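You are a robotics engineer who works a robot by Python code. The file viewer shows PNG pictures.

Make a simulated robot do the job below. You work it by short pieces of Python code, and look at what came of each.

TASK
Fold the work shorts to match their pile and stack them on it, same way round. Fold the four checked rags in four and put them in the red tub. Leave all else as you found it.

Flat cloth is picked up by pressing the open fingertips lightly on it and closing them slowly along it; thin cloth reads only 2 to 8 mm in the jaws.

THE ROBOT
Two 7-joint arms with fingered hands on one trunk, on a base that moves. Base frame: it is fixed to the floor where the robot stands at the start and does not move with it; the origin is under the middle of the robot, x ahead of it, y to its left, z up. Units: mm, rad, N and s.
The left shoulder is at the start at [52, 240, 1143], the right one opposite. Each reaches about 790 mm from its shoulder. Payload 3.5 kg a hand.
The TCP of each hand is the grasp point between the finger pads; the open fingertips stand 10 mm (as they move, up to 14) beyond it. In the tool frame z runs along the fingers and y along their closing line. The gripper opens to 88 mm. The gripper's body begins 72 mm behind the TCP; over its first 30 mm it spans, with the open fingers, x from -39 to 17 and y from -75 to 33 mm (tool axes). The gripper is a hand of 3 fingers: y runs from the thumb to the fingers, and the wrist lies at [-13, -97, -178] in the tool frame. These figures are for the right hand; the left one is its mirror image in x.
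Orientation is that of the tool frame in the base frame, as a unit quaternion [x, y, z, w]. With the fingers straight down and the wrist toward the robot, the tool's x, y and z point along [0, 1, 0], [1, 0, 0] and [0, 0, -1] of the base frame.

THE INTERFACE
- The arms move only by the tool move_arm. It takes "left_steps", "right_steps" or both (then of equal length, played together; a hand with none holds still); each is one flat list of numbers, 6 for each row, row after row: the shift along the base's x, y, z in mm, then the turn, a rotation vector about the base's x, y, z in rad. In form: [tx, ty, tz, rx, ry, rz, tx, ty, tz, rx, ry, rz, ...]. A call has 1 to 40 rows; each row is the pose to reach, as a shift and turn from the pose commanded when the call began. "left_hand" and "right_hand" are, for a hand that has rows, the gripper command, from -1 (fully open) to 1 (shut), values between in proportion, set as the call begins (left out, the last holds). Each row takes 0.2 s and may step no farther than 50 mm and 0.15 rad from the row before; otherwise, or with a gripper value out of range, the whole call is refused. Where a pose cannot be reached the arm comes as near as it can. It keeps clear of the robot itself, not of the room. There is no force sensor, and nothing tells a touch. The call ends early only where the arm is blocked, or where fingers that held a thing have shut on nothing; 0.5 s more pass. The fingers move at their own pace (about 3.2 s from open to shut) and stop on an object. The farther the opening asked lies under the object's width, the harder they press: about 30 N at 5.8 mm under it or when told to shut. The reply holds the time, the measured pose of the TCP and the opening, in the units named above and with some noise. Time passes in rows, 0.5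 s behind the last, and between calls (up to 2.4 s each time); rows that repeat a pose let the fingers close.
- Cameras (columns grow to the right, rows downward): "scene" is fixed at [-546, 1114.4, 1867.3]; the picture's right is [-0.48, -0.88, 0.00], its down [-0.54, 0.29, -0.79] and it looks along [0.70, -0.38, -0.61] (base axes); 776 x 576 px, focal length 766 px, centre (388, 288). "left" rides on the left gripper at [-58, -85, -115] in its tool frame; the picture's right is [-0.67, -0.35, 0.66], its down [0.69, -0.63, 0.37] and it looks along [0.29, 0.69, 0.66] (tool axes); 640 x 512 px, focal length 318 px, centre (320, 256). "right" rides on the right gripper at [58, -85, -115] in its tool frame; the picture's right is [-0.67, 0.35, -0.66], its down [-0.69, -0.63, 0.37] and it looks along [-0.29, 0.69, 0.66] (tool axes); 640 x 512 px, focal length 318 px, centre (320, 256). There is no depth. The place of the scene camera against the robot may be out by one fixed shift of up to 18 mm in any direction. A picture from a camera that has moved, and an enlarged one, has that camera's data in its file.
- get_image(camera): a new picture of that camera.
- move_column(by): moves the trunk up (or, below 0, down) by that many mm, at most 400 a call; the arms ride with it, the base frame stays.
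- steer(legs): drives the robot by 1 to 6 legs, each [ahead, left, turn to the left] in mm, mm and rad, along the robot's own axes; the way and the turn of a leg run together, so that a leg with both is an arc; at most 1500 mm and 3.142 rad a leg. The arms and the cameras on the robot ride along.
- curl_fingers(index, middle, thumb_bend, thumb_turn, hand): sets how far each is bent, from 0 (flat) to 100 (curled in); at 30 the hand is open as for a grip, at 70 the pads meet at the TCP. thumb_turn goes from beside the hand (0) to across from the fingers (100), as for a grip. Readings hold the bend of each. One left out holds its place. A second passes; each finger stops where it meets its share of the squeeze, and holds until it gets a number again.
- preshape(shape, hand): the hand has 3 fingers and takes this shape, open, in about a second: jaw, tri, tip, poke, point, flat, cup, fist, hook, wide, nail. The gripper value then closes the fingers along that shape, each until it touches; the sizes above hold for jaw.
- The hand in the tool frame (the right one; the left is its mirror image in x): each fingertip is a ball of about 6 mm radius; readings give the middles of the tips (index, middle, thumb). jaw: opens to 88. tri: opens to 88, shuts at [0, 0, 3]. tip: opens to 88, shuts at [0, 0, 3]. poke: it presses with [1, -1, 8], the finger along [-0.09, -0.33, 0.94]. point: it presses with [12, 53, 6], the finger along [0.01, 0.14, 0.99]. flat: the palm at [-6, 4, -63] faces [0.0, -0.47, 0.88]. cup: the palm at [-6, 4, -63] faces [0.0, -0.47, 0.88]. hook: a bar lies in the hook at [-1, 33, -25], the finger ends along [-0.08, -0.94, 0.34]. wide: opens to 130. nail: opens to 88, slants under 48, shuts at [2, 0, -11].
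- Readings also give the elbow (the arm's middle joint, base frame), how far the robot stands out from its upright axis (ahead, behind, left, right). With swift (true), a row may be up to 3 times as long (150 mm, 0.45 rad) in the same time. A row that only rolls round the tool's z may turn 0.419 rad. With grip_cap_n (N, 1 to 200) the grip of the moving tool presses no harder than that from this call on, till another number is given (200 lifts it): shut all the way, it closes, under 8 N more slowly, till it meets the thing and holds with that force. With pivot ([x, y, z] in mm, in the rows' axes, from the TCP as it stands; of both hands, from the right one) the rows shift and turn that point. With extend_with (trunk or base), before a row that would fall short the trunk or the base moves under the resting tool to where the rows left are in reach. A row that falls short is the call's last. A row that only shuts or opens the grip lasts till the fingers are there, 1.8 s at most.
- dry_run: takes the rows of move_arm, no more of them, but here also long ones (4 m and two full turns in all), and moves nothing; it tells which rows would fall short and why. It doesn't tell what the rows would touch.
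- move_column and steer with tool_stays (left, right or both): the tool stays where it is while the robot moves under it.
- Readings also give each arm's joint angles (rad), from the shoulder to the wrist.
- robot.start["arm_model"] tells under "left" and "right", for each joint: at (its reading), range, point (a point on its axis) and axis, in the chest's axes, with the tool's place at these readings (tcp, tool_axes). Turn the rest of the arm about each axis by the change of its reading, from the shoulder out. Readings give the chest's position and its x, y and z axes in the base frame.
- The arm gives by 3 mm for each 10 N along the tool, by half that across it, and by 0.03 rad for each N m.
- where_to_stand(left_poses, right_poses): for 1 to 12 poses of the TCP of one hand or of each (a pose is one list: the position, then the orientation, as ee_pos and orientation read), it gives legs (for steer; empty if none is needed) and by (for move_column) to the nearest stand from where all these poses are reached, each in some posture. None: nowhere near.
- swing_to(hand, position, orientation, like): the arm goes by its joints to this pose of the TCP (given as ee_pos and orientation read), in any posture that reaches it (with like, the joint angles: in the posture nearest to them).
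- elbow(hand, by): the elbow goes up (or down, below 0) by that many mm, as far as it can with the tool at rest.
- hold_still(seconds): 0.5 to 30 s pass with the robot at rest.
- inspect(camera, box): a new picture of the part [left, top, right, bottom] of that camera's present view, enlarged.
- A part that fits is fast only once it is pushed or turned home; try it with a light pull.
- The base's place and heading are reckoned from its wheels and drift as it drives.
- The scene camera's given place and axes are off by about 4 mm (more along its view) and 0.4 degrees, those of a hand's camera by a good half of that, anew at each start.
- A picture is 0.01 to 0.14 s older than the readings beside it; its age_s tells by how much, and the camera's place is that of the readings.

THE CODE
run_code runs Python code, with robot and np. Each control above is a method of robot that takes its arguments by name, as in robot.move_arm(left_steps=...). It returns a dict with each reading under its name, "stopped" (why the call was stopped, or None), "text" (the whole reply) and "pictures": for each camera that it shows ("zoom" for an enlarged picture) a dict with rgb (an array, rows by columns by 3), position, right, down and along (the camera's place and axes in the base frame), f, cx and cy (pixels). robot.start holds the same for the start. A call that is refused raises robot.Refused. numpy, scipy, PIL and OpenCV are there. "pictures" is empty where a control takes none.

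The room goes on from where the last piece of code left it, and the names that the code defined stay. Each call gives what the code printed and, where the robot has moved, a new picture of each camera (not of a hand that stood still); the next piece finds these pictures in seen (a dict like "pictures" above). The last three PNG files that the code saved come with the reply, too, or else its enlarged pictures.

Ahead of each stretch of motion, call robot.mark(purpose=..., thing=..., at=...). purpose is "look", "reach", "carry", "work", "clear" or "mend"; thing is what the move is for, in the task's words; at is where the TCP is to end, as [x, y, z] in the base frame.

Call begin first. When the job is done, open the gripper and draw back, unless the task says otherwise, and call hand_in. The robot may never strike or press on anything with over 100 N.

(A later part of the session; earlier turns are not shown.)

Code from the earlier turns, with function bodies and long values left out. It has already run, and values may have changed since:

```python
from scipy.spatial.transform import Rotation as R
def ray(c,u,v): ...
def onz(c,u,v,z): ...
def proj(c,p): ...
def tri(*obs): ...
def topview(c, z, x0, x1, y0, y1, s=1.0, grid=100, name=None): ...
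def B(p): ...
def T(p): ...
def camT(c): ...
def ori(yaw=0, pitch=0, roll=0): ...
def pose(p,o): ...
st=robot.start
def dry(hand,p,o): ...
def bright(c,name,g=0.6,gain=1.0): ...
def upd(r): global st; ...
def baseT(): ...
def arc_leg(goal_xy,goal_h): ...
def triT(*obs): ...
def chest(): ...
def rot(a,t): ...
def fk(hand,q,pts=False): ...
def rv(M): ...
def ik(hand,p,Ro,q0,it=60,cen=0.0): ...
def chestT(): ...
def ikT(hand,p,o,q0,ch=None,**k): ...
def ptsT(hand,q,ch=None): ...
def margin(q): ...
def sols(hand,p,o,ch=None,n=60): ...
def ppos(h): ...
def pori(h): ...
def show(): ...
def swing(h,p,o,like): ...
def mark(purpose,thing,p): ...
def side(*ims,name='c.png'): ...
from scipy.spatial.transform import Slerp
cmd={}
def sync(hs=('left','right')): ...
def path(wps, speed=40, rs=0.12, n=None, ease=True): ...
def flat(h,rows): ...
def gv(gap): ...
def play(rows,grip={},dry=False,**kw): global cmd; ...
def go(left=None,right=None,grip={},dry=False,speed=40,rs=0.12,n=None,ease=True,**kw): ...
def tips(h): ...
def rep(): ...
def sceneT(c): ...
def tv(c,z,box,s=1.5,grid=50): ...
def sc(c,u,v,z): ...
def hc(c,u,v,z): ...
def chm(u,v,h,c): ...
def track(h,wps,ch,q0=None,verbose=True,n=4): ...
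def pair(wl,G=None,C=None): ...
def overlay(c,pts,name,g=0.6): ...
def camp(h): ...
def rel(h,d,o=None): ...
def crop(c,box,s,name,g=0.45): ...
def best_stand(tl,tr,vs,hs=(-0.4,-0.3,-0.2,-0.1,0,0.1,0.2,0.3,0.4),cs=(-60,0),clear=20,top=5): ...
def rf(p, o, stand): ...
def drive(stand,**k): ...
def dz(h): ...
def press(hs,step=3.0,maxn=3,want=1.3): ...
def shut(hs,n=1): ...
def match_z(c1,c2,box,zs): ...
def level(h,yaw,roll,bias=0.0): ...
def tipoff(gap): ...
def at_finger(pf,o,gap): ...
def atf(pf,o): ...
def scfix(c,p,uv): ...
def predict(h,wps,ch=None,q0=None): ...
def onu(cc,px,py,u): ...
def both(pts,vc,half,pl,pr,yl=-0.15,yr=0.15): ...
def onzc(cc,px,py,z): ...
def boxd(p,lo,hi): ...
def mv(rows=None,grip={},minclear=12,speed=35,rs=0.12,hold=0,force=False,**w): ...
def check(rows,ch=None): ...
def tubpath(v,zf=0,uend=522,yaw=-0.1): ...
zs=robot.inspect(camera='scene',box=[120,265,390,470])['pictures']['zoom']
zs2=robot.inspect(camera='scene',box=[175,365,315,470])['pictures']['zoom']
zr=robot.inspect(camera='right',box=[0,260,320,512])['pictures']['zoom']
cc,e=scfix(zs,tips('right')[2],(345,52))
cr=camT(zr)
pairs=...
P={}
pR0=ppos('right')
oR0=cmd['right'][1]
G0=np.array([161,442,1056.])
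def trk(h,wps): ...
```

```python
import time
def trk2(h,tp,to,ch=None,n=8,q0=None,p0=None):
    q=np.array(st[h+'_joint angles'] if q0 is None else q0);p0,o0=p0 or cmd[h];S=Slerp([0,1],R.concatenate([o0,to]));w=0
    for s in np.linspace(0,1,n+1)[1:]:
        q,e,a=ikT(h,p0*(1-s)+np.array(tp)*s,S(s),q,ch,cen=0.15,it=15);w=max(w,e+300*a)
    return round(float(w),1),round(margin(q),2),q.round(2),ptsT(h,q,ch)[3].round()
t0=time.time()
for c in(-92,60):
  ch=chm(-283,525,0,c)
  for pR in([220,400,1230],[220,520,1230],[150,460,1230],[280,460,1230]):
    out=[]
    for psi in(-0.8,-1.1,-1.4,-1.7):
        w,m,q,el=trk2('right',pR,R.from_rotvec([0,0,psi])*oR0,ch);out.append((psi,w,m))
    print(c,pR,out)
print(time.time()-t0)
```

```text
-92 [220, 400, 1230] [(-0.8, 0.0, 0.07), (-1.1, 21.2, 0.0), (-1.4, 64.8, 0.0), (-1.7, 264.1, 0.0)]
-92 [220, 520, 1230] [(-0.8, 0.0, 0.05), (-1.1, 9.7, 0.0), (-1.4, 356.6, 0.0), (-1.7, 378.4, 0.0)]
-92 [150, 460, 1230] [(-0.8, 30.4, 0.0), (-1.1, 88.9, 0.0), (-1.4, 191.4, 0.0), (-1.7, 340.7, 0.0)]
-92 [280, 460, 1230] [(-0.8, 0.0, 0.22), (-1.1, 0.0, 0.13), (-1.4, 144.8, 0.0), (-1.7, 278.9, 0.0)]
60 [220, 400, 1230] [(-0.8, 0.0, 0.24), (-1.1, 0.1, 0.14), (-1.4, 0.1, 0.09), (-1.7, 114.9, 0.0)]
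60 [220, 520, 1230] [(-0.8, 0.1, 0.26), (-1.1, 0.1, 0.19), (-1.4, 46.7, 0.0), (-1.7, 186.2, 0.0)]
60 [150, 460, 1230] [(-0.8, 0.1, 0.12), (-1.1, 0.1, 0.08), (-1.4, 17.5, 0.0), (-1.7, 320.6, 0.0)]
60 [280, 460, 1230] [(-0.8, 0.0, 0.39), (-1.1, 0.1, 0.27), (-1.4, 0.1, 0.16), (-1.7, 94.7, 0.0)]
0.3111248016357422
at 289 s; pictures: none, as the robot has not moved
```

```python
res=[];t0=time.time()
for c in(-92,0,60):
  ch=chm(-283,525,0,c)
  for pR in([280,460,1230],[280,560,1230],[280,460,1310],[280,560,1310],[300,400,1270]):
    best=None
    for psi in(-1.4,-1.25,-1.1,-0.95,-0.8,-0.65):
        w,m,q,el=trk2('right',pR,R.from_rotvec([0,0,psi])*oR0,ch)
        if w<1 and m>0.15:best=psi;break
    if best is None:continue
    psi=best;Rz=R.from_rotvec([0,0,psi]);G=np.array(pR)+Rz.apply(G0-pR0);n_=Rz.apply([-1,0,0]);b_=Rz.apply([0,1,0])
    loc=[]
    for yl in(0.8,1.1,1.4,1.7):
      for rl in(-0.5,-0.8,-1.1,-1.4):
        for pl in(-0.3,0,0.35,0.7):
            o=ori(yl,pl,rl);M=o.as_matrix();a1=np.arccos(M[:,1]@n_);a2=np.arccos(M[:,2]@b_)
            if a1>0.9:continue
            w,m,q,el=trk2('left',G,o,ch,n=5)
            if w<1 and m>0.12 and el[2]>890:loc.append((round(a1+0.6*a2,2),round(a1,2),round(a2,2),c,pR,psi,(yl,pl,rl),m,el,G.round()))
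    loc.sort(key=lambda x:x[0]);res+=loc[:2]
res.sort(key=lambda x:x[0])
for r_ in res[:20]:print(r_)
print(time.time()-t0)
```

```text
(np.float64(0.77), np.float64(0.48), np.float64(0.47), 0, [280, 560, 1230], -1.1, (1.7, 0.35, -1.1), 0.15, array([-61., 650., 914.]), array([ 264.,  595., 1006.]))
(np.float64(0.81), np.float64(0.72), np.float64(0.15), 0, [280, 460, 1310], -1.25, (1.7, 0.7, -1.4), 0.16, array([-22., 634., 954.]), array([ 269.,  497., 1086.]))
(np.float64(0.87), np.float64(0.6), np.float64(0.46), 0, [280, 460, 1310], -1.25, (1.4, 0.35, -1.4), 0.22, array([-35., 656., 930.]), array([ 269.,  497., 1086.]))
(np.float64(0.87), np.float64(0.6), np.float64(0.46), 60, [280, 460, 1310], -1.25, (1.4, 0.35, -1.4), 0.13, array([-89., 645., 975.]), array([ 269.,  497., 1086.]))
(np.float64(0.92), np.float64(0.6), np.float64(0.54), 0, [280, 460, 1230], -1.25, (1.4, 0.35, -1.1), 0.15, array([-49., 640., 928.]), array([ 269.,  497., 1006.]))
(np.float64(0.92), np.float64(0.77), np.float64(0.26), 0, [300, 400, 1270], -1.4, (1.4, 0.7, -1.4), 0.17, array([-26., 635., 949.]), array([ 295.,  439., 1046.]))
(np.float64(0.92), np.float64(0.6), np.float64(0.54), 60, [280, 560, 1310], -0.95, (1.7, 0.35, -1.1), 0.13, array([-67., 644., 991.]), array([ 258.,  592., 1086.]))
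(np.float64(0.98), np.float64(0.77), np.float64(0.36), 0, [280, 560, 1230], -1.1, (1.7, 0.7, -1.1), 0.27, array([-45., 679., 913.]), array([ 264.,  595., 1006.]))
(np.float64(0.98), np.float64(0.77), np.float64(0.36), 60, [280, 460, 1230], -1.4, (1.4, 0.7, -1.1), 0.13, array([-76., 642., 985.]), array([ 275.,  499., 1006.]))
(np.float64(0.98), np.float64(0.77), np.float64(0.36), 60, [280, 560, 1230], -1.1, (1.7, 0.7, -1.1), 0.17, array([-83., 662., 971.]), array([ 264.,  595., 1006.]))
(np.float64(1.04), np.float64(0.64), np.float64(0.66), 0, [300, 400, 1270], -1.4, (1.1, 0, -1.4), 0.14, array([-46., 644., 927.]), array([ 295.,  439., 1046.]))
(np.float64(1.04), np.float64(0.64), np.float64(0.66), 60, [280, 460, 1230], -1.4, (1.1, 0, -1.4), 0.15, array([-142.,  665.,  941.]), array([ 275.,  499., 1006.]))
(np.float64(1.04), np.float64(0.64), np.float64(0.66), 60, [280, 560, 1230], -1.1, (1.4, 0, -1.4), 0.13, array([-158.,  674.,  932.]), array([ 264.,  595., 1006.]))
(np.float64(1.07), np.float64(0.83), np.float64(0.39), -92, [300, 400, 1270], -1.25, (1.4, 0.7, -1.1), 0.16, array([ 51., 600., 911.]), array([ 289.,  437., 1046.]))
(np.float64(1.07), np.float64(0.83), np.float64(0.39), 0, [280, 460, 1230], -1.25, (1.4, 0.7, -1.1), 0.23, array([-37., 658., 927.]), array([ 269.,  497., 1006.]))
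(np.float64(1.07), np.float64(0.83), np.float64(0.39), 60, [280, 460, 1310], -1.25, (1.4, 0.7, -1.1), 0.19, array([ -50.,  649., 1002.]), array([ 269.,  497., 1086.]))
(np.float64(1.07), np.float64(0.83), np.float64(0.39), 60, [280, 560, 1310], -0.95, (1.7, 0.7, -1.1), 0.23, array([-57., 668., 987.]), array([ 258.,  592., 1086.]))
(np.float64(1.08), np.float64(0.72), np.float64(0.6), 0, [280, 560, 1310], -0.8, (1.7, 0.35, -1.4), 0.2, array([-45., 671., 916.]), array([ 254.,  589., 1086.]))
(np.float64(1.1), np.float64(0.72), np.float64(0.63), 0, [280, 560, 1310], -0.8, (1.7, 0.35, -1.1), 0.13, array([-34., 634., 943.]), array([ 254.,  589., 1086.]))
(np.float64(1.1), np.float64(0.72), np.float64(0.63), 60, [300, 400, 1270], -1.4, (1.1, 0.35, -1.1), 0.17, array([ -51.,  646., 1003.]), array([ 295.,  439., 1046.]))
3.9269630908966064
at 289 s; pictures: none, as the robot has not moved
```

```python
def gam(o,n_,b_,a_):
    M=o.as_matrix();y=M[:,1];z=M[:,2];ax=np.cross(n_,y);an=np.arccos(np.clip(n_@y,-1,1));Rm=R.from_rotvec(ax/max(np.linalg.norm(ax),1e-9)*an)
    return an,np.arctan2(z@Rm.apply(a_),z@Rm.apply(b_))
res=[];t0=time.time()
for c in(-92,0):
  ch=chm(-283,525,0,c)
  for pR in([280,480,1230],[280,560,1230],[280,480,1280],[280,560,1280],[300,420,1260],[300,620,1250]):
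    best=None
    for psi in(-1.4,-1.25,-1.1,-0.95,-0.8,-0.65):
        w,m,q,el=trk2('right',pR,R.from_rotvec([0,0,psi])*oR0,ch)
        if w<1 and m>0.22:best=psi;break
    if best is None:continue
    psi=best;Rz=R.from_rotvec([0,0,psi]);G=np.array(pR)+Rz.apply(G0-pR0);n_=Rz.apply([-1,0,0]);b_=Rz.apply([0,1,0])
    loc=[]
    for yl in(1.0,1.25,1.5,1.75,2.0):
      for rl in(-0.7,-0.95,-1.2,-1.45):
        for pl in(0.2,0.4,0.6,0.8):
            o=ori(yl,pl,rl);a1,g=gam(o,n_,b_,np.array([0,0,1.]))
            if a1>0.9 or g<-0.5:continue
            w,m,q,el=trk2('left',G,o,ch,n=5)
            if w<1 and m>0.2 and (el[2]>900 or el[0]<-100):loc.append((round(float(a1+0.5*abs(g-0.1)-m),2),round(float(a1),2),round(float(g),2),c,pR,psi,(yl,pl,rl),m,el,q))
    loc.sort(key=lambda x:x[0]);res+=loc[:2]
res.sort(key=lambda x:x[0])
for r_ in res[:16]:print(r_)
```

```text
(0.51, 0.73, 0.02, 0, [280, 560, 1280], -0.95, (1.75, 0.6, -1.45), 0.26, array([-52., 698., 902.]), array([ 0.73, -0.07, -0.68,  1.61, -0.87, -2.02,  2.74]))
(0.52, 0.87, 0.05, 0, [280, 560, 1230], -1.1, (1.25, 0.4, -1.45), 0.37, array([-117.,  753.,  861.]), array([ 0.44,  0.06, -0.61,  1.9 , -0.87, -1.34,  2.63]))
(0.52, 0.89, 0.07, 0, [280, 560, 1280], -0.95, (1.75, 0.8, -1.45), 0.39, array([-41., 724., 904.]), array([ 0.75,  0.03, -0.76,  1.63, -0.87, -2.01,  2.61]))
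(0.53, 0.79, 0.05, 0, [280, 480, 1280], -1.1, (1.5, 0.6, -1.45), 0.28, array([-48., 681., 910.]), array([ 0.77, -0.12, -0.76,  1.56, -0.86, -1.86,  2.72]))
(0.56, 0.81, -0.04, 0, [280, 560, 1230], -1.1, (1.25, 0.2, -1.45), 0.32, array([-119.,  736.,  862.]), array([ 0.44, -0.  , -0.57,  1.93, -0.74, -1.4 ,  2.68]))
(0.6, 0.74, -0.24, 0, [280, 480, 1230], -1.25, (1.25, 0.4, -1.2), 0.31, array([-54., 697., 901.]), array([ 0.73, -0.07, -0.75,  1.68, -0.52, -1.87,  2.69]))
(0.6, 0.85, -0.17, 0, [280, 480, 1230], -1.25, (1.25, 0.6, -1.2), 0.38, array([-49., 709., 901.]), array([ 0.74, -0.02, -0.81,  1.65, -0.62, -1.83,  2.61]))
(0.6, 0.85, 0.08, 0, [300, 420, 1260], -1.25, (1.25, 0.6, -1.45), 0.26, array([-47., 672., 914.]), array([ 0.79, -0.14, -0.75,  1.44, -0.92, -1.54,  2.73]))
(0.67, 0.84, 0.0, 0, [280, 480, 1280], -1.1, (1.75, 0.8, -1.45), 0.22, array([-34., 656., 931.]), array([ 0.87, -0.18, -0.76,  1.33, -0.88, -2.09,  2.73]))
(0.73, 0.85, -0.17, 0, [300, 420, 1260], -1.25, (1.25, 0.6, -1.2), 0.25, array([-20., 658., 942.]), array([ 0.94, -0.16, -0.79,  1.41, -0.55, -1.9 ,  2.69]))
(0.76, 0.82, -0.21, 0, [300, 620, 1250], -0.65, (1.75, 0.4, -1.2), 0.22, array([-52., 693., 904.]), array([ 0.73, -0.1 , -0.51,  1.66, -0.62, -2.18,  2.78]))
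at 289 s; pictures: none, as the robot has not moved
```

```python
mark('reach','white checked rag',[264,535,1056])
r=upd(robot.move_column(by=92,tool_stays='right'));sync();print(r.get('stopped'),ppos('right'),ppos('left'),st['chest position'])
psi=-1.1;Rz=R.from_rotvec([0,0,psi]);pR=np.array([280,500,1280.]);G=pR+Rz.apply(G0-pR0);oL=ori(1.5,0.55,-1.4);print(G,oL.as_matrix().round(2))
pre=G-80*oL.as_matrix()[:,2]+[0,15,0]
rows=path(dict(right=[(pR,Rz*oR0)],left=[(pre,oL)]),35,0.11)
print(check(rows));play(rows,dry=True);
```

```text
None [ 200.02  439.52 1279.  ] [195.26 697.34 995.9 ] [-244.1, 819.4, 1146.2]
[ 263.52  535.21 1056.3 ] [[-0.13  0.06  0.99]
 [ 0.53  0.85  0.02]
 [-0.84  0.52 -0.14]]
([(226, 'right', 'knuckle', 'shelf', 19), (12, 'left', 'elbow', 'bottles', 13)], {'right': (array([ 2.43,  0.26, -1.69,  0.8 ,  2.4 , -2.61,  2.72]), array([  11.,  397., 1345.])), 'left': (array([ 0.77,  0.04, -0.97,  1.94, -0.49, -2.37,  2.82]), array([-36., 723., 903.]))})
DRY every row is in reach
left
at 291 s; pictures: scene, left
```

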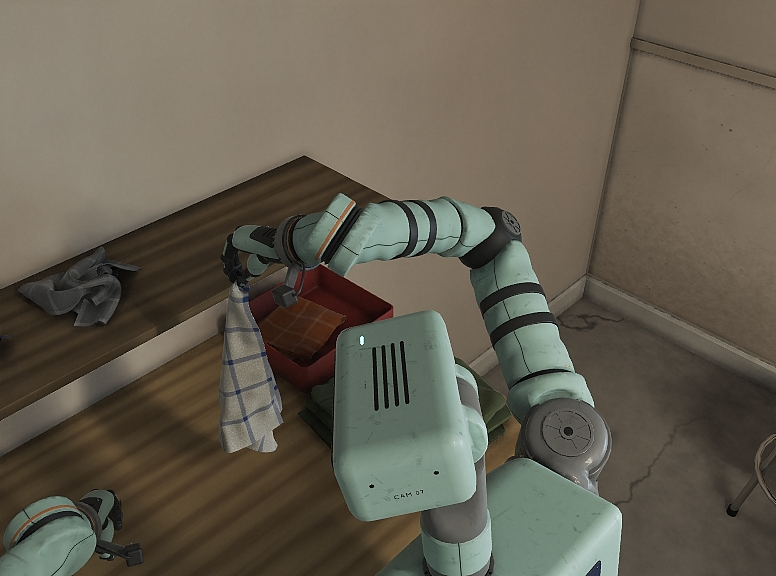

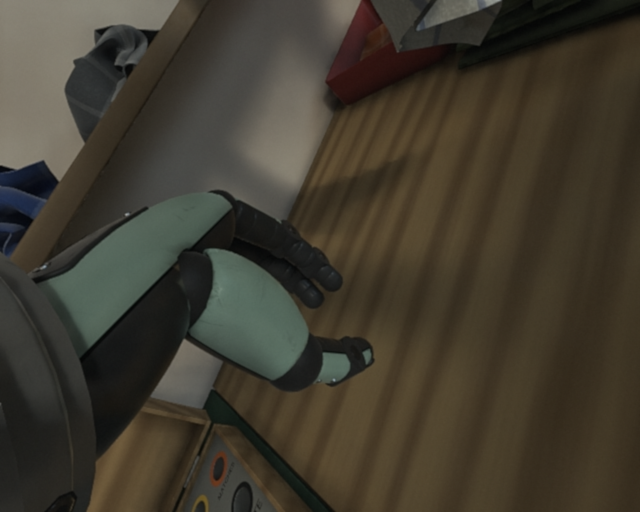

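```python
def elbs(h,rows):
    q=np.array(st[h+'_joint angles']);out=[]
    for p,o in rows:
        q,e,a=ikT(h,p,o,q,None,it=20);out.append(ptsT(h,q,None)[3].round())
    return np.array(out)
pR=np.array([285,490,1315.]);G=pR+Rz.apply(G0-pR0);pre=G-80*oL.as_matrix()[:,2]+[0,15,0]
So=Slerp([0,1],R.concatenate([cmd['left'][1],oL]));Sr=Slerp([0,1],R.concatenate([oR0,Rz*oR0]))
rows=path(dict(right=[([265,470,1305],Sr(0.45)),(pR,Rz*oR0)],left=[([205,615,1085],So(0.4)),(pre,oL)]),35,0.11)
print(check(rows));print(elbs('left',rows['left']));r=play(rows,dry=True);print(r['text'][:1500])
```

```text
([(253, 'right', 'knuckle', 'shelf', 5), (61, 'left', 'elbow', 'bottles', 14)], {'right': (array([ 2.42,  0.22, -1.58,  0.62,  2.28, -2.67,  2.59]), array([   9.,  407., 1342.])), 'left': (array([ 0.95,  0.07, -0.99,  1.94, -0.15, -2.66,  3.  ]), array([  6., 717., 940.]))})
[[ -47. 1016. 1166.]
 [ -45. 1015. 1166.]
 [ -41. 1012. 1163.]
 [ -34. 1008. 1158.]
 [ -25. 1002. 1152.]
 [ -14.  993. 1143.]
 [  -2.  982. 1131.]
 [  10.  967. 1116.]
 [  22.  950. 1099.]
 [  32.  930. 1079.]
 [  39.  908. 1057.]
 [  43.  884. 1035.]
 [  44.  859. 1015.]
 [  43.  835.  998.]
 [  39.  813.  984.]
 [  35.  791.  972.]
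 [  29.  769.  962.]
 [  22.  749.  954.]
 [  13.  729.  946.]
 [   6.  717.  940.]]
DRY every row is in reach
left 
every row is in reach
left fingertips at the last pose, as now bent (base frame): [[190.0, 976.0, 1118.0], [186.0, 982.0, 1106.0], [195.0, 944.0, 1093.0]]
right fingertips at the last pose, as now bent (base frame): [[306.0, 936.0, 1317.0], [296.0, 930.0, 1316.0], [297.0, 940.0, 1314.0]]
at 291 s; pictures: scene
```

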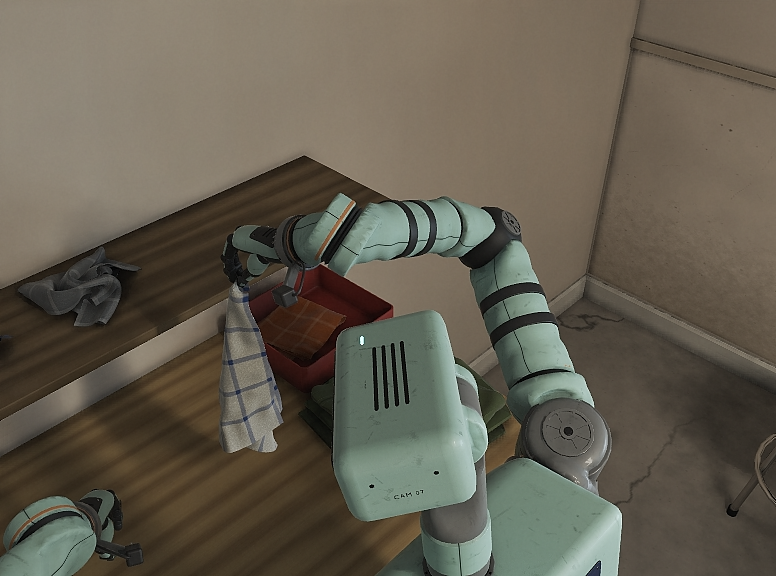

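```python
oL=ori(1.42,0.58,-1.4);pre=G-80*oL.as_matrix()[:,2]+[0,10,0]
So=Slerp([0,1],R.concatenate([cmd['left'][1],oL]))
mark('reach','white checked rag',G)
ok=mv(right=[([265,470,1305],Sr(0.45)),(pR,Rz*oR0)],left=[([205,615,1085],So(0.4)),(pre,oL)],grip={'left':gv(46)},rs=0.125)
rep();print(st['left_joint angles'],T(st['left_elbow']),st['right_joint angles'])
```

```text
left cmd z 1102.7 dev [-0.1 -0.2  1. ] gap 45.3 [49.0, 49.0, 50.0, 100.0] tips z [1123.1 1111.4 1087. ] rot [-0.  0.  1.]
right cmd z 1315.0 dev [-0.2 -0.9  0.7] gap 0.0 [66.0, 70.0, 70.0, 100.0] tips z [1316.9 1315.6 1314.3] rot [ 4. -3. -0.]
[0.864, 0.066, -0.958, 2.009, -0.405, -2.354, 2.723] [-13.24 724.15 923.  ] [2.48, 0.244, -1.728, 0.667, 2.368, -2.559, 2.546]
at 296 s; pictures: scene, right, left
```

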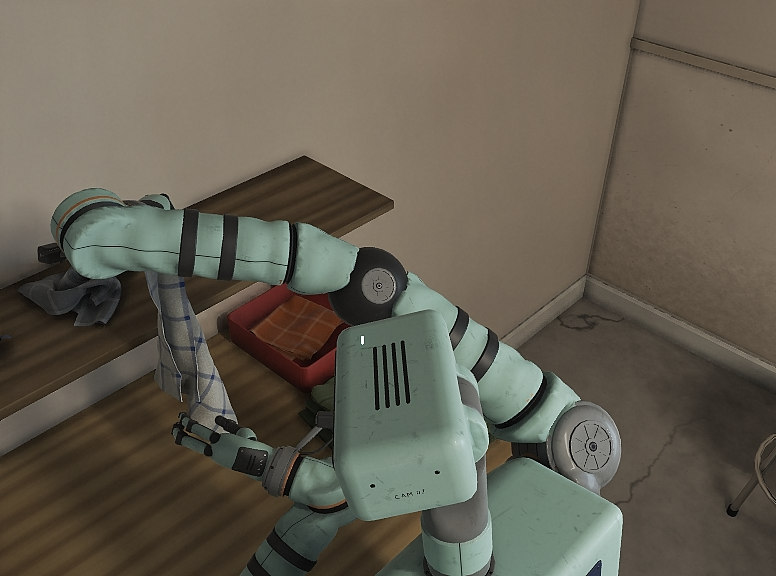

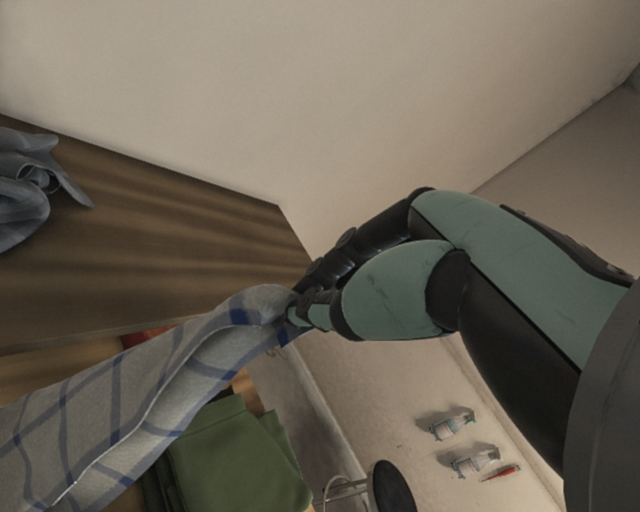

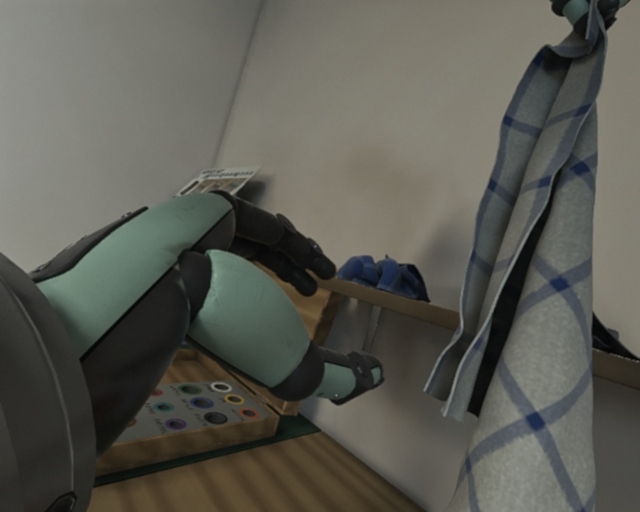

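```python
zl=robot.inspect(camera='left',box=[340,250,590,450])['pictures']['zoom'];bright(zl,'a.png',0.6)
zs=robot.inspect(camera='scene',box=[110,320,280,447])['pictures']['zoom'];bright(zs,'b.png',0.65)
zl2=robot.inspect(camera='left',box=[320,0,640,256])['pictures']['zoom'];bright(zl2,'c.png',0.6)
print(tips('left').round(1))
```

```text
[[ 196.5  561.2 1123.1]
 [ 194.9  567.5 1111.4]
 [ 186.9  514.5 1087. ]]
at 296 s; pictures: a.png, b.png, c.png
```

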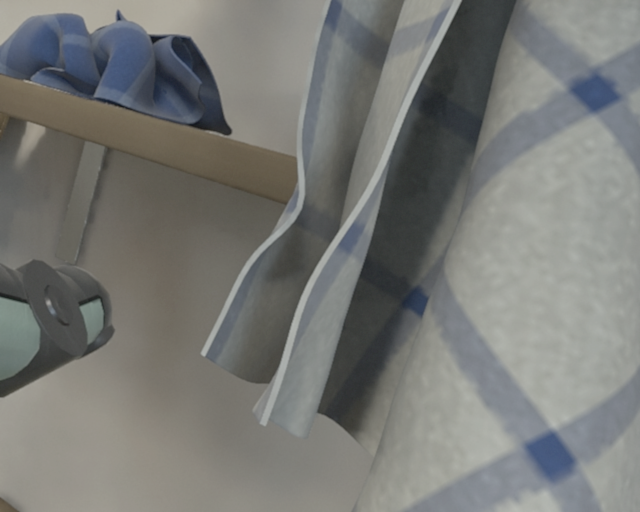

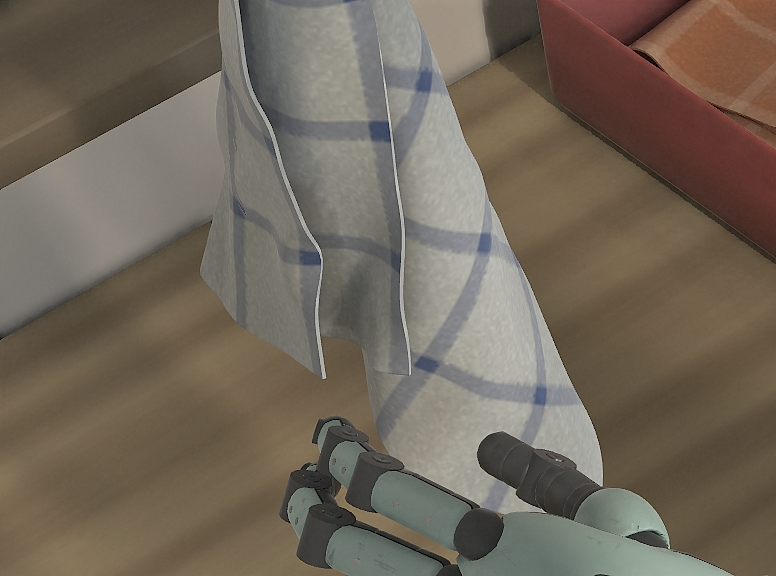

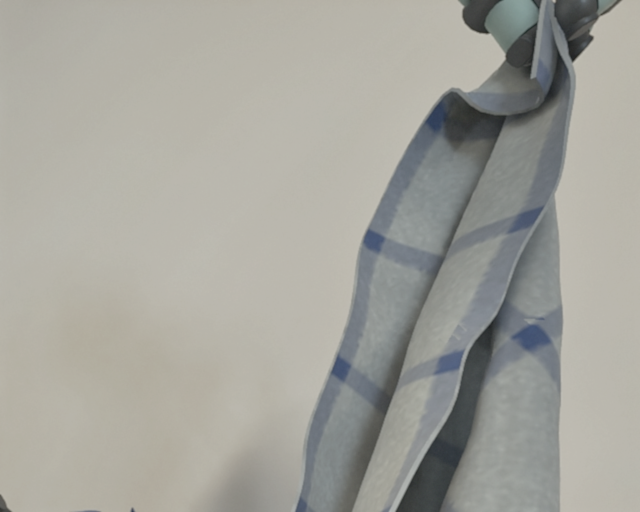

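```python
cc,e=scfix(zs,tips('left')[2],(498,453));print(e)
cl=camT(zl)
for k,(a,b) in {'E':((324,378),(204,355)),'F':((410,375),(264,424)),'e5':((321,257),(297,212)),'f5':((404,262),(335,245)),'m6':((240,325),(268,383))}.items():
    P[k],er=tri((cc,*a),(cl,*b));print(k,P[k],er)
for z in(1065,1075,1085):print(z,onz(cc,240,325,z).round(1),onz(cc,202,275,z).round(1),onz(cc,238,210,z+46).round(1))
```

```text
[ 2.63 -6.89  5.3 ]
E [ 271.1  525.  1067.7] [1.9, 1.9]
F [ 256.3  503.2 1064. ] [1.9, 1.9]
e5 [ 277.8  514.  1107.9] [1.2, 1.2]
f5 [ 258.3  497.2 1105.9] [0.1, 0.1]
m6 [ 323.1  526.1 1054.9] [1.9, 1.9]
1065 [ 311.1  531.9 1065. ] [ 340.   528.4 1065. ] [ 310.4  523.6 1111. ]
1075 [ 301.2  536.  1075. ] [ 329.8  532.5 1075. ] [ 299.9  528.  1121. ]
1085 [ 291.3  540.  1085. ] [ 319.5  536.6 1085. ] [ 289.4  532.4 1131. ]
at 296 s; pictures: none, as the robot has not moved
```

```python
oL2=ori(1.5,0.5,-1.4);y=oL2.as_matrix()[:,1]
th=lambda p,g=30:np.array(p,float)+(g/2+6)*y
mark('reach','white checked rag',th([288,511,1075]))
ok=mv(left=[(th([238,514,1078]),oL2),(th([286,511.5,1075]),oL2)],grip={'left':gv(30)},speed=18)
rep();print(tips('left').round(1))
zl=robot.inspect(camera='left',box=[260,220,510,420])['pictures']['zoom'];bright(zl,'a.png',0.6)
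zs=robot.inspect(camera='scene',box=[110,320,280,447])['pictures']['zoom'];bright(zs,'b.png',0.65)
```

```text
left cmd z 1085.1 dev [ 0.2 -0.1  1. ] gap 29.7 [57.0, 56.0, 56.0, 100.0] tips z [1100.1 1087.7 1075.3] rot [-4.  2.  2.]
right cmd z 1315.0 dev [-0.1 -0.8  0.8] gap 0.0 [66.0, 70.0, 70.0, 100.0] tips z [1317.  1315.7 1314.4] rot [ 3. -6. -0.]
[[ 292.2  545.9 1100.1]
 [ 291.9  552.1 1087.7]
 [ 288.4  510.3 1075.3]]
at 299 s; pictures: scene, left, a.png, b.png
```

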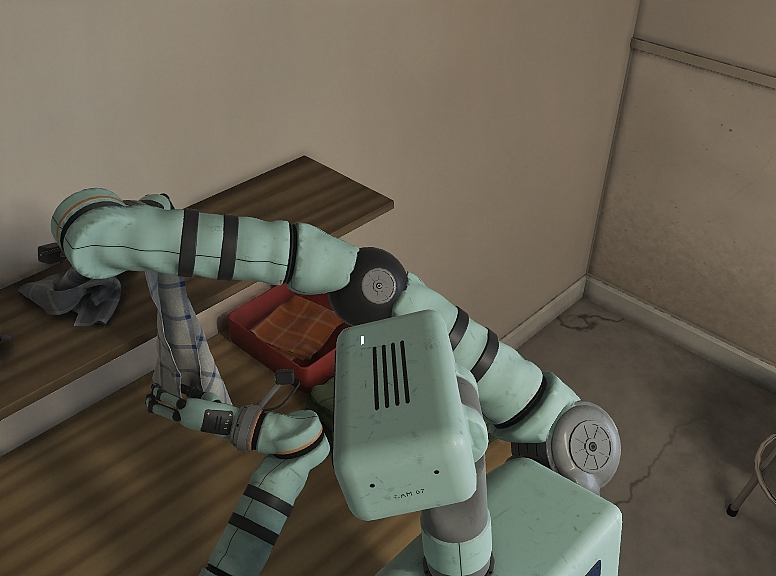

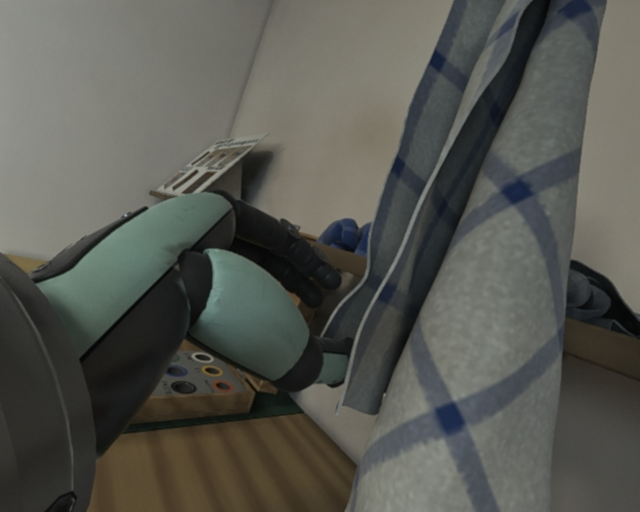

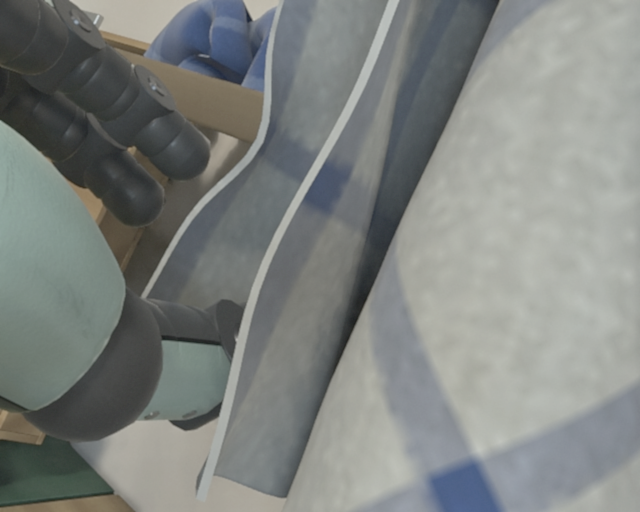

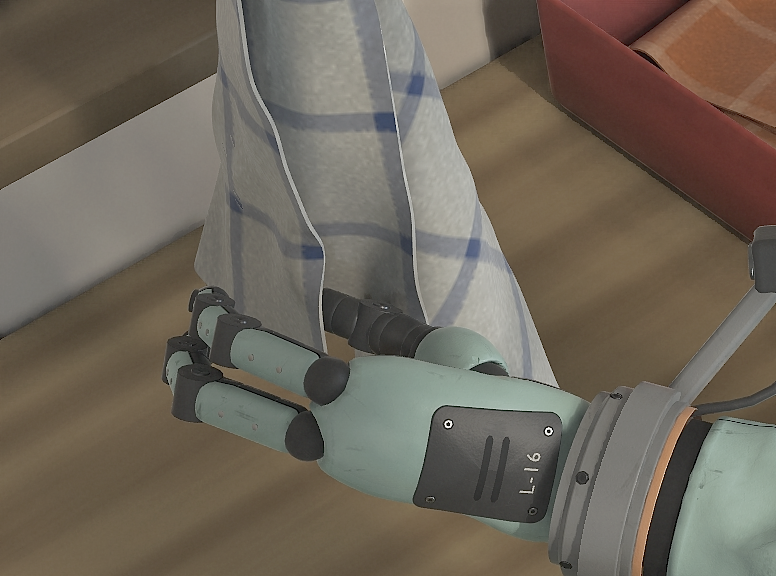

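```python
shut(['left'])
rep();print(st['left_fingertips'],tips('left').round(1))
zl=robot.inspect(camera='left',box=[260,220,510,420])['pictures']['zoom'];bright(zl,'a.png',0.6)
zs=robot.inspect(camera='scene',box=[110,320,280,447])['pictures']['zoom'];bright(zs,'b.png',0.65)
```

```text
left cmd z 1085.1 dev [ 0.2 -0.1  0.8] gap 0.0 [71.0, 72.0, 71.0, 100.0] tips z [1090.4 1075.9 1082.1] rot [-4.  2.  2.]
right cmd z 1315.0 dev [-0.  -0.8  0.7] gap 0.0 [66.0, 70.0, 70.0, 100.0] tips z [1316.9 1315.6 1314.3] rot [ 2. -4. -0.]
[[-6.3, -1.4, 1.7], [10.1, -1.2, 4.6], [2.3, -3.5, 1.2]] [[ 290.   525.6 1090.4]
 [ 290.6  533.6 1075.9]
 [ 288.2  527.8 1082.1]]
at 303 s; pictures: scene, left, a.png, b.png
```

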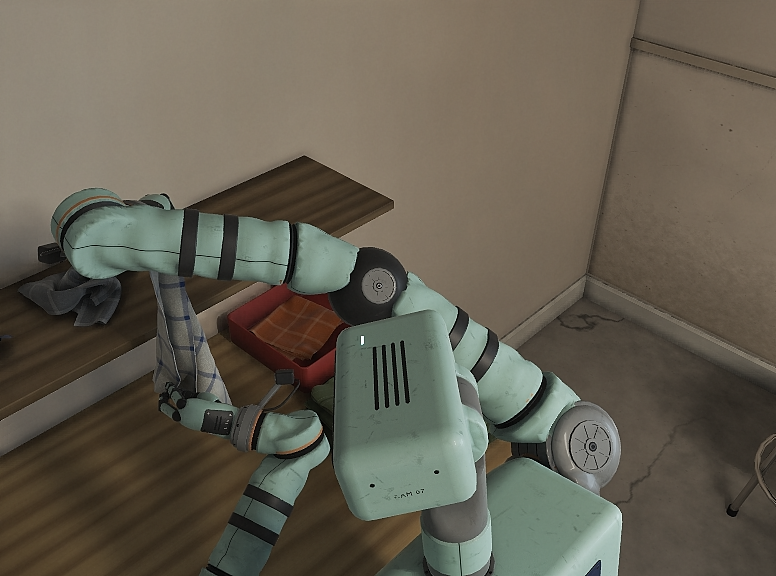

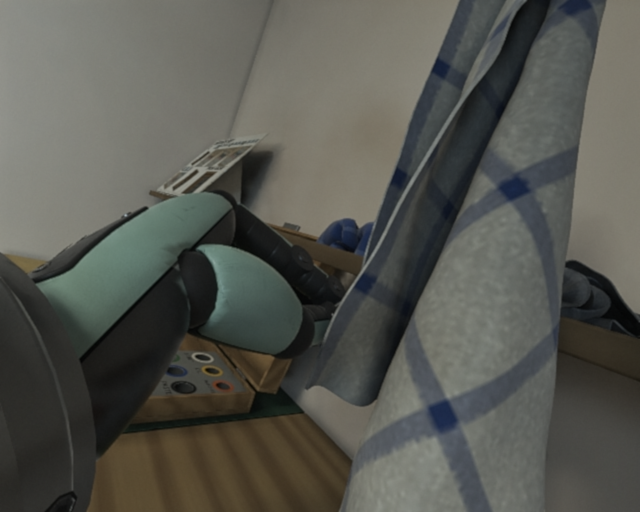

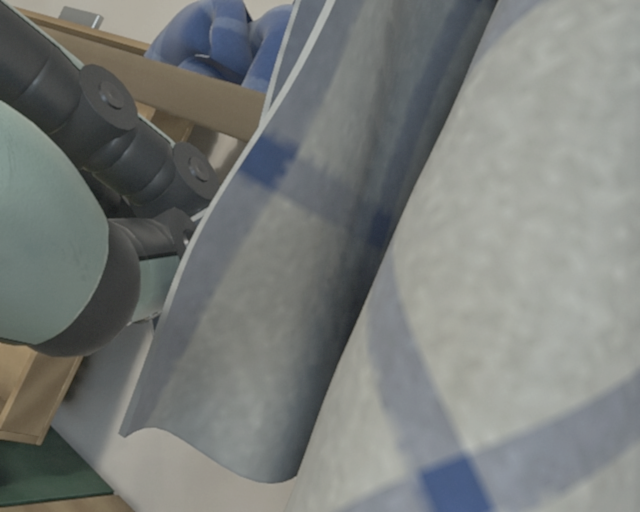

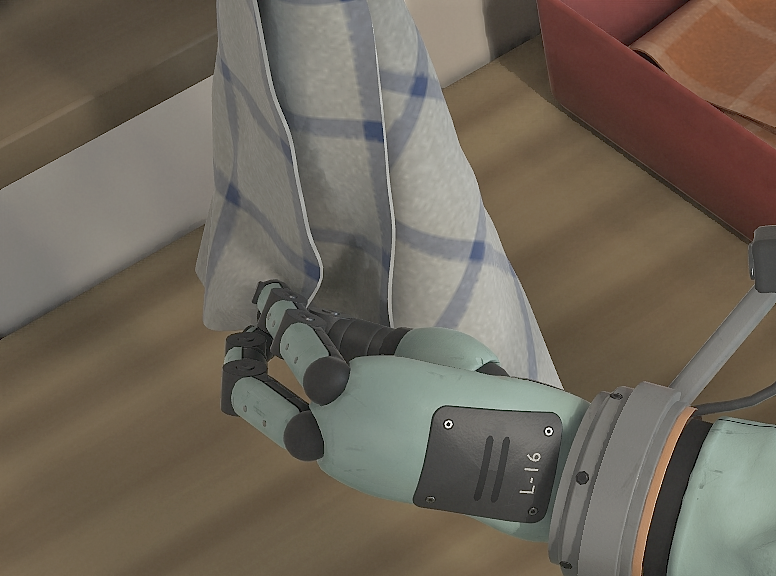

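```python
mark('work','white checked rag',[200,652,1190])
oLf=ori(-0.1,0.2,0);oRf=ori(0.15,0.2,0)
So=Slerp([0,1],R.concatenate([cmd['left'][1],oLf]));Sr=Slerp([0,1],R.concatenate([cmd['right'][1],oRf]))
rows=path(dict(right=[([255,440,1265],Sr(0.55)),([200,404,1190],oRf)],left=[([245,600,1130],So(0.45)),([200,652,1190],oLf)]),35,0.125)
print([round(np.linalg.norm(a[0]-b[0])) for a,b in zip(rows['left'],rows['right'])]);print(elbs('left',rows['left'])[::3])
ok=mv(rows)
rep();print(st['left_fingertips'],T(st['left_elbow']),T(st['right_elbow']))
zs=robot.inspect(camera='scene',box=[40,300,340,525])['pictures']['zoom'];bright(zs,'b.png',0.65)
```

```text
[229, 221, 215, 212, 210, 209, 210, 211, 215, 219, 224, 231, 237, 244, 248]
[[  12.  712.  948.]
 [  21.  767.  952.]
 [  28.  781.  961.]
 [  37.  730.  976.]
 [  18.  585. 1049.]]
[(185, 'right', 'knuckle', 'shelf', 14), (58, 'left', 'elbow', 'bottles', 5)] left hand would fall short: row 13, 14, 15 (row 13: the arm would meet the robot's body; short by 14.0 mm and 0.14 rad; another posture of the arm reaches the last pose; with extend_with the robot looks for a place from which the rows are in reach)
left  {'right': (array([ 1.88,  1.19, -1.05,  2.09,  1.85, -1.78,  1.76]), array([   2.,  103., 1273.])), 'left': (array([ 1.64, -0.4 ,  0.72,  2.11,  0.4 , -2.86,  0.66]), array([  29.,  571., 1109.]))}
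NOT MOVED
left cmd z 1085.1 dev [ 0.2 -0.1  0.8] gap 0.0 [71.0, 72.0, 71.0, 100.0] tips z [1090.4 1075.9 1082.1] rot [-4.  2.  2.]
right cmd z 1315.0 dev [-0.  -0.8  0.7] gap 0.0 [66.0, 70.0, 70.0, 100.0] tips z [1316.9 1315.6 1314.3] rot [ 2. -4. -0.]
[[-6.3, -1.4, 1.7], [10.1, -1.2, 4.6], [2.3, -3.5, 1.2]] [  9.5 698.7 950. ] [   0.09  404.4  1355.  ]
at 303 s; pictures: scene, b.png
```

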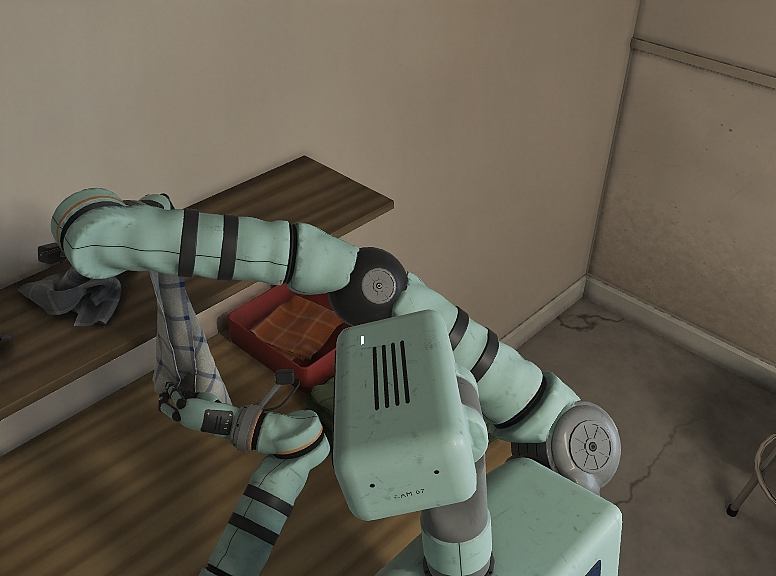

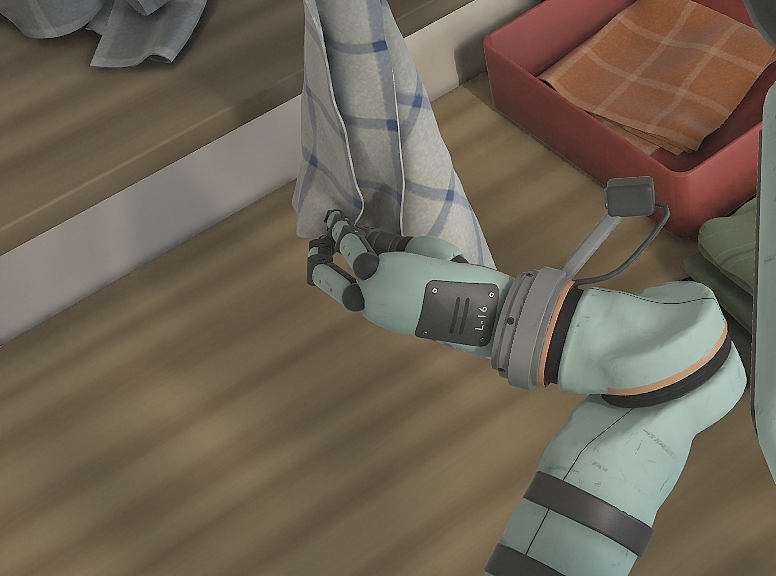

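```python
cands={
 'a':[([230,620,1085],ori(0.7,0.45,-0.6)),([205,652,1090],ori(0,0.3,-0.1)),([200,652,1150],oLf)],
 'b':[([260,590,1090],ori(0.9,0.7,-0.9)),([230,640,1100],ori(0.1,0.7,-0.3)),([200,652,1150],ori(-0.1,0.4,0))],
 'c':[([280,580,1085],ori(1.1,0.2,-0.5)),([230,640,1090],ori(0.4,0.2,-0.1)),([200,652,1150],oLf)],
 'd':[([260,580,1085],ori(0.6,0.6,-1.1)),([230,640,1090],ori(-0.1,0.5,-0.6)),([200,652,1150],oLf)],
}
for k,w in cands.items():
    rows=path(dict(left=w),35,0.125);print(k,len(rows['left']),check(rows));print(elbs('left',rows['left'])[::3].tolist());play(rows,dry=True)
```

```text
a 15 ([(54, 'left', 'elbow', 'bottles', 4)], {'left': (array([ 1.43, -0.4 ,  0.57,  2.18,  0.52, -2.86,  0.73]), array([  23.,  584., 1059.]))})
[[10.0, 713.0, 945.0], [2.0, 764.0, 932.0], [-4.0, 757.0, 926.0], [0.0, 753.0, 930.0], [-7.0, 641.0, 958.0]]
DRY left hand would fall short: row 14, 15 (row 14: the arm would meet the robot's body; short by 36.0 mm and 0.122 rad; another posture of the arm reaches the last pose; with extend_with the robot looks for a place from which the rows are in reach)
left 
b 14 ([(31, 'left', 'elbow', 'bottles', 5)], {'left': (array([ 1.29,  0.9 , -0.48,  2.31,  1.63, -2.36,  1.98]), array([  47.,  922., 1120.]))})
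[[12.0, 715.0, 947.0], [17.0, 791.0, 950.0], [15.0, 864.0, 974.0], [6.0, 932.0, 1023.0], [42.0, 922.0, 1098.0]]
DRY every row is in reach
left 
c 18 ([(82, 'left', 'elbow', 'table', 0)], {'left': (array([ 1.43, -0.4 ,  0.57,  2.18,  0.52, -2.86,  0.73]), array([  23.,  584., 1059.]))})
[[10.0, 699.0, 949.0], [6.0, 676.0, 954.0], [5.0, 635.0, 975.0], [9.0, 645.0, 974.0], [6.0, 643.0, 970.0], [1.0, 597.0, 1003.0]]
DRY left hand would fall short: row 14, 15, 16, 17, 18 (row 14: the arm would meet the robot's body; short by 4.0 mm and 0.052 rad; another posture of the arm reaches the last pose; with extend_with the robot looks for a place from which the rows are in reach)
left 
d 18 ([(35, 'left', 'elbow', 'bottles', 4)], {'left': (array([ 1.91,  1.27, -1.22,  2.19,  1.74, -1.67,  1.85]), array([  -6.,  953., 1278.]))})
[[13.0, 716.0, 948.0], [19.0, 814.0, 958.0], [9.0, 919.0, 1012.0], [-25.0, 997.0, 1108.0], [-45.0, 1012.0, 1192.0], [-19.0, 980.0, 1247.0]]
DRY every row is in reach
left
at 303 s; pictures: scene
```

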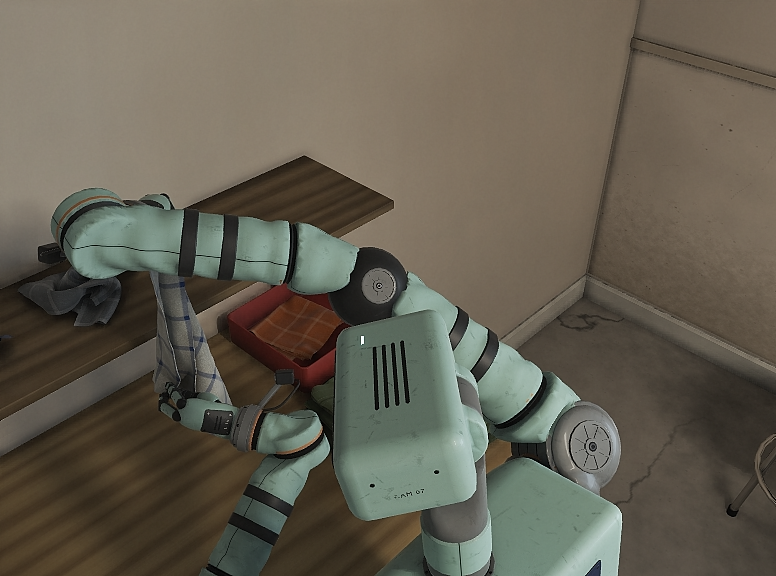

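```python
rows=path(dict(right=[([262,455,1290],Sr(0.4)),([225,418,1235],Sr(0.8)),([200,404,1190],oRf)],left=[([268,575,1115],ori(0.6,0.6,-1.15)),([232,632,1140],ori(-0.1,0.5,-0.65)),([200,652,1190],oLf)]),35,0.13)
print([round(np.linalg.norm(a[0]-b[0])) for a,b in zip(rows['left'],rows['right'])]);print(elbs('left',rows['left'])[::3].tolist())
ok=mv(rows,minclear=35)
rep();print(st['left_fingertips'],T(st['left_elbow']),T(st['right_elbow']))
zs=robot.inspect(camera='scene',box=[40,300,340,525])['pictures']['zoom'];bright(zs,'b.png',0.65)
```

```text
[232, 228, 224, 219, 216, 213, 212, 213, 218, 224, 231, 235, 237, 240, 244, 246, 248, 248]
[[14.0, 715.0, 949.0], [26.0, 813.0, 966.0], [18.0, 918.0, 1026.0], [-19.0, 995.0, 1128.0], [-44.0, 1007.0, 1214.0], [-23.0, 975.0, 1265.0]]
left cmd z 1190.0 dev [ 0.3 -0.   0.8] gap 0.0 [71.0, 71.0, 72.0, 100.0] tips z [1188.8 1187.4 1190.3] rot [3. 5. 5.]
right cmd z 1190.0 dev [-0.7 -1.   0.5] gap 0.0 [66.0, 71.0, 70.0, 100.0] tips z [1189.4 1189.1 1188.8] rot [-2.  1. -1.]
[[-6.3, -1.4, 1.7], [9.9, 0.5, 3.6], [1.7, -2.4, 0.0]] [  -4.11  946.61 1286.  ] [  -7.71  101.39 1282.  ]
at 308 s; pictures: scene, right, left, b.png
```

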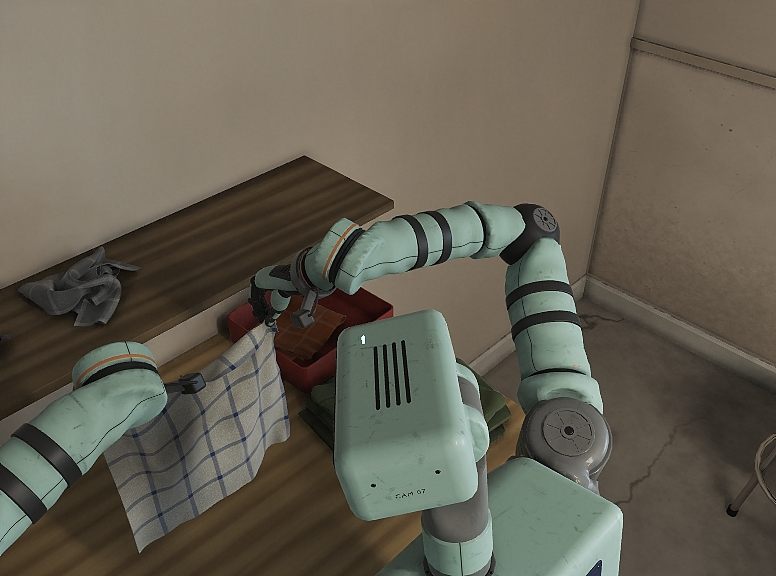

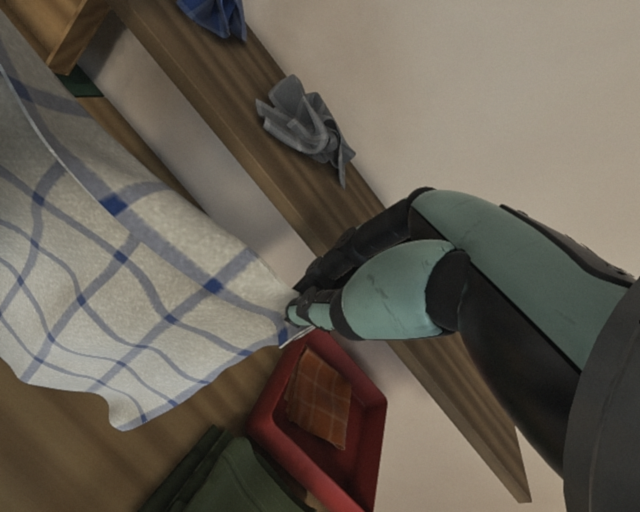

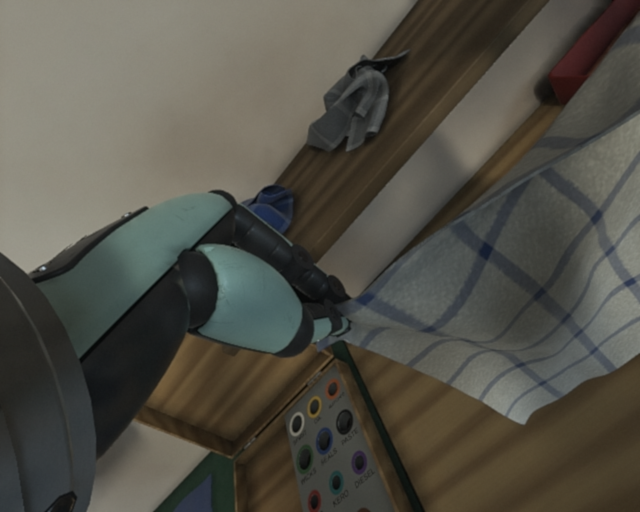

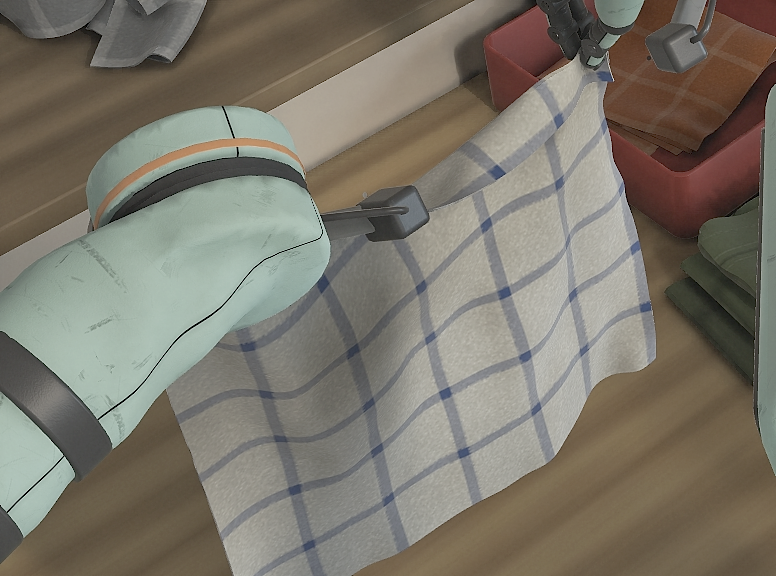

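```python
def both2(pts,vl,vr,dzr=0,dur=0,yl=-0.1,yr=0.15):
    return dict(left=[([u,vl,z],ori(yl,p)) for u,z,p in pts],right=[([u+dur,vr,z+dzr],ori(yr,p)) for u,z,p in pts])
mark('work','white checked rag',[368,528,925])
w=both2([(195,1115,0.2),(215,1070,0.2),(290,1000,0.25),(368,925,0.3)],656,400,dzr=-6)
ok=mv(speed=30,**w)
rep();print(st['left_fingertips'],T(st['left_elbow']),T(st['right_elbow']))
zs=robot.inspect(camera='scene',box=[40,340,355,576])['pictures']['zoom'];bright(zs,'b.png',0.65)
```

```text
left cmd z 925.0 dev [-0.2  0.8  0.4] gap 0.0 [72.0, 71.0, 72.0, 100.0] tips z [923.  922.1 924.7] rot [1. 6. 2.]
right cmd z 919.0 dev [-0.6  0.1  0.7] gap 0.0 [66.0, 71.0, 70.0, 100.0] tips z [919.7 918.9 918.1] rot [0. 0. 1.]
[[-5.7, -1.5, 2.0], [9.9, 0.5, 3.6], [1.7, -2.4, 0.0]] [  52.21  911.29 1116.  ] [  47.79  141.25 1108.  ]
at 314 s; pictures: scene, right, left, b.png
```

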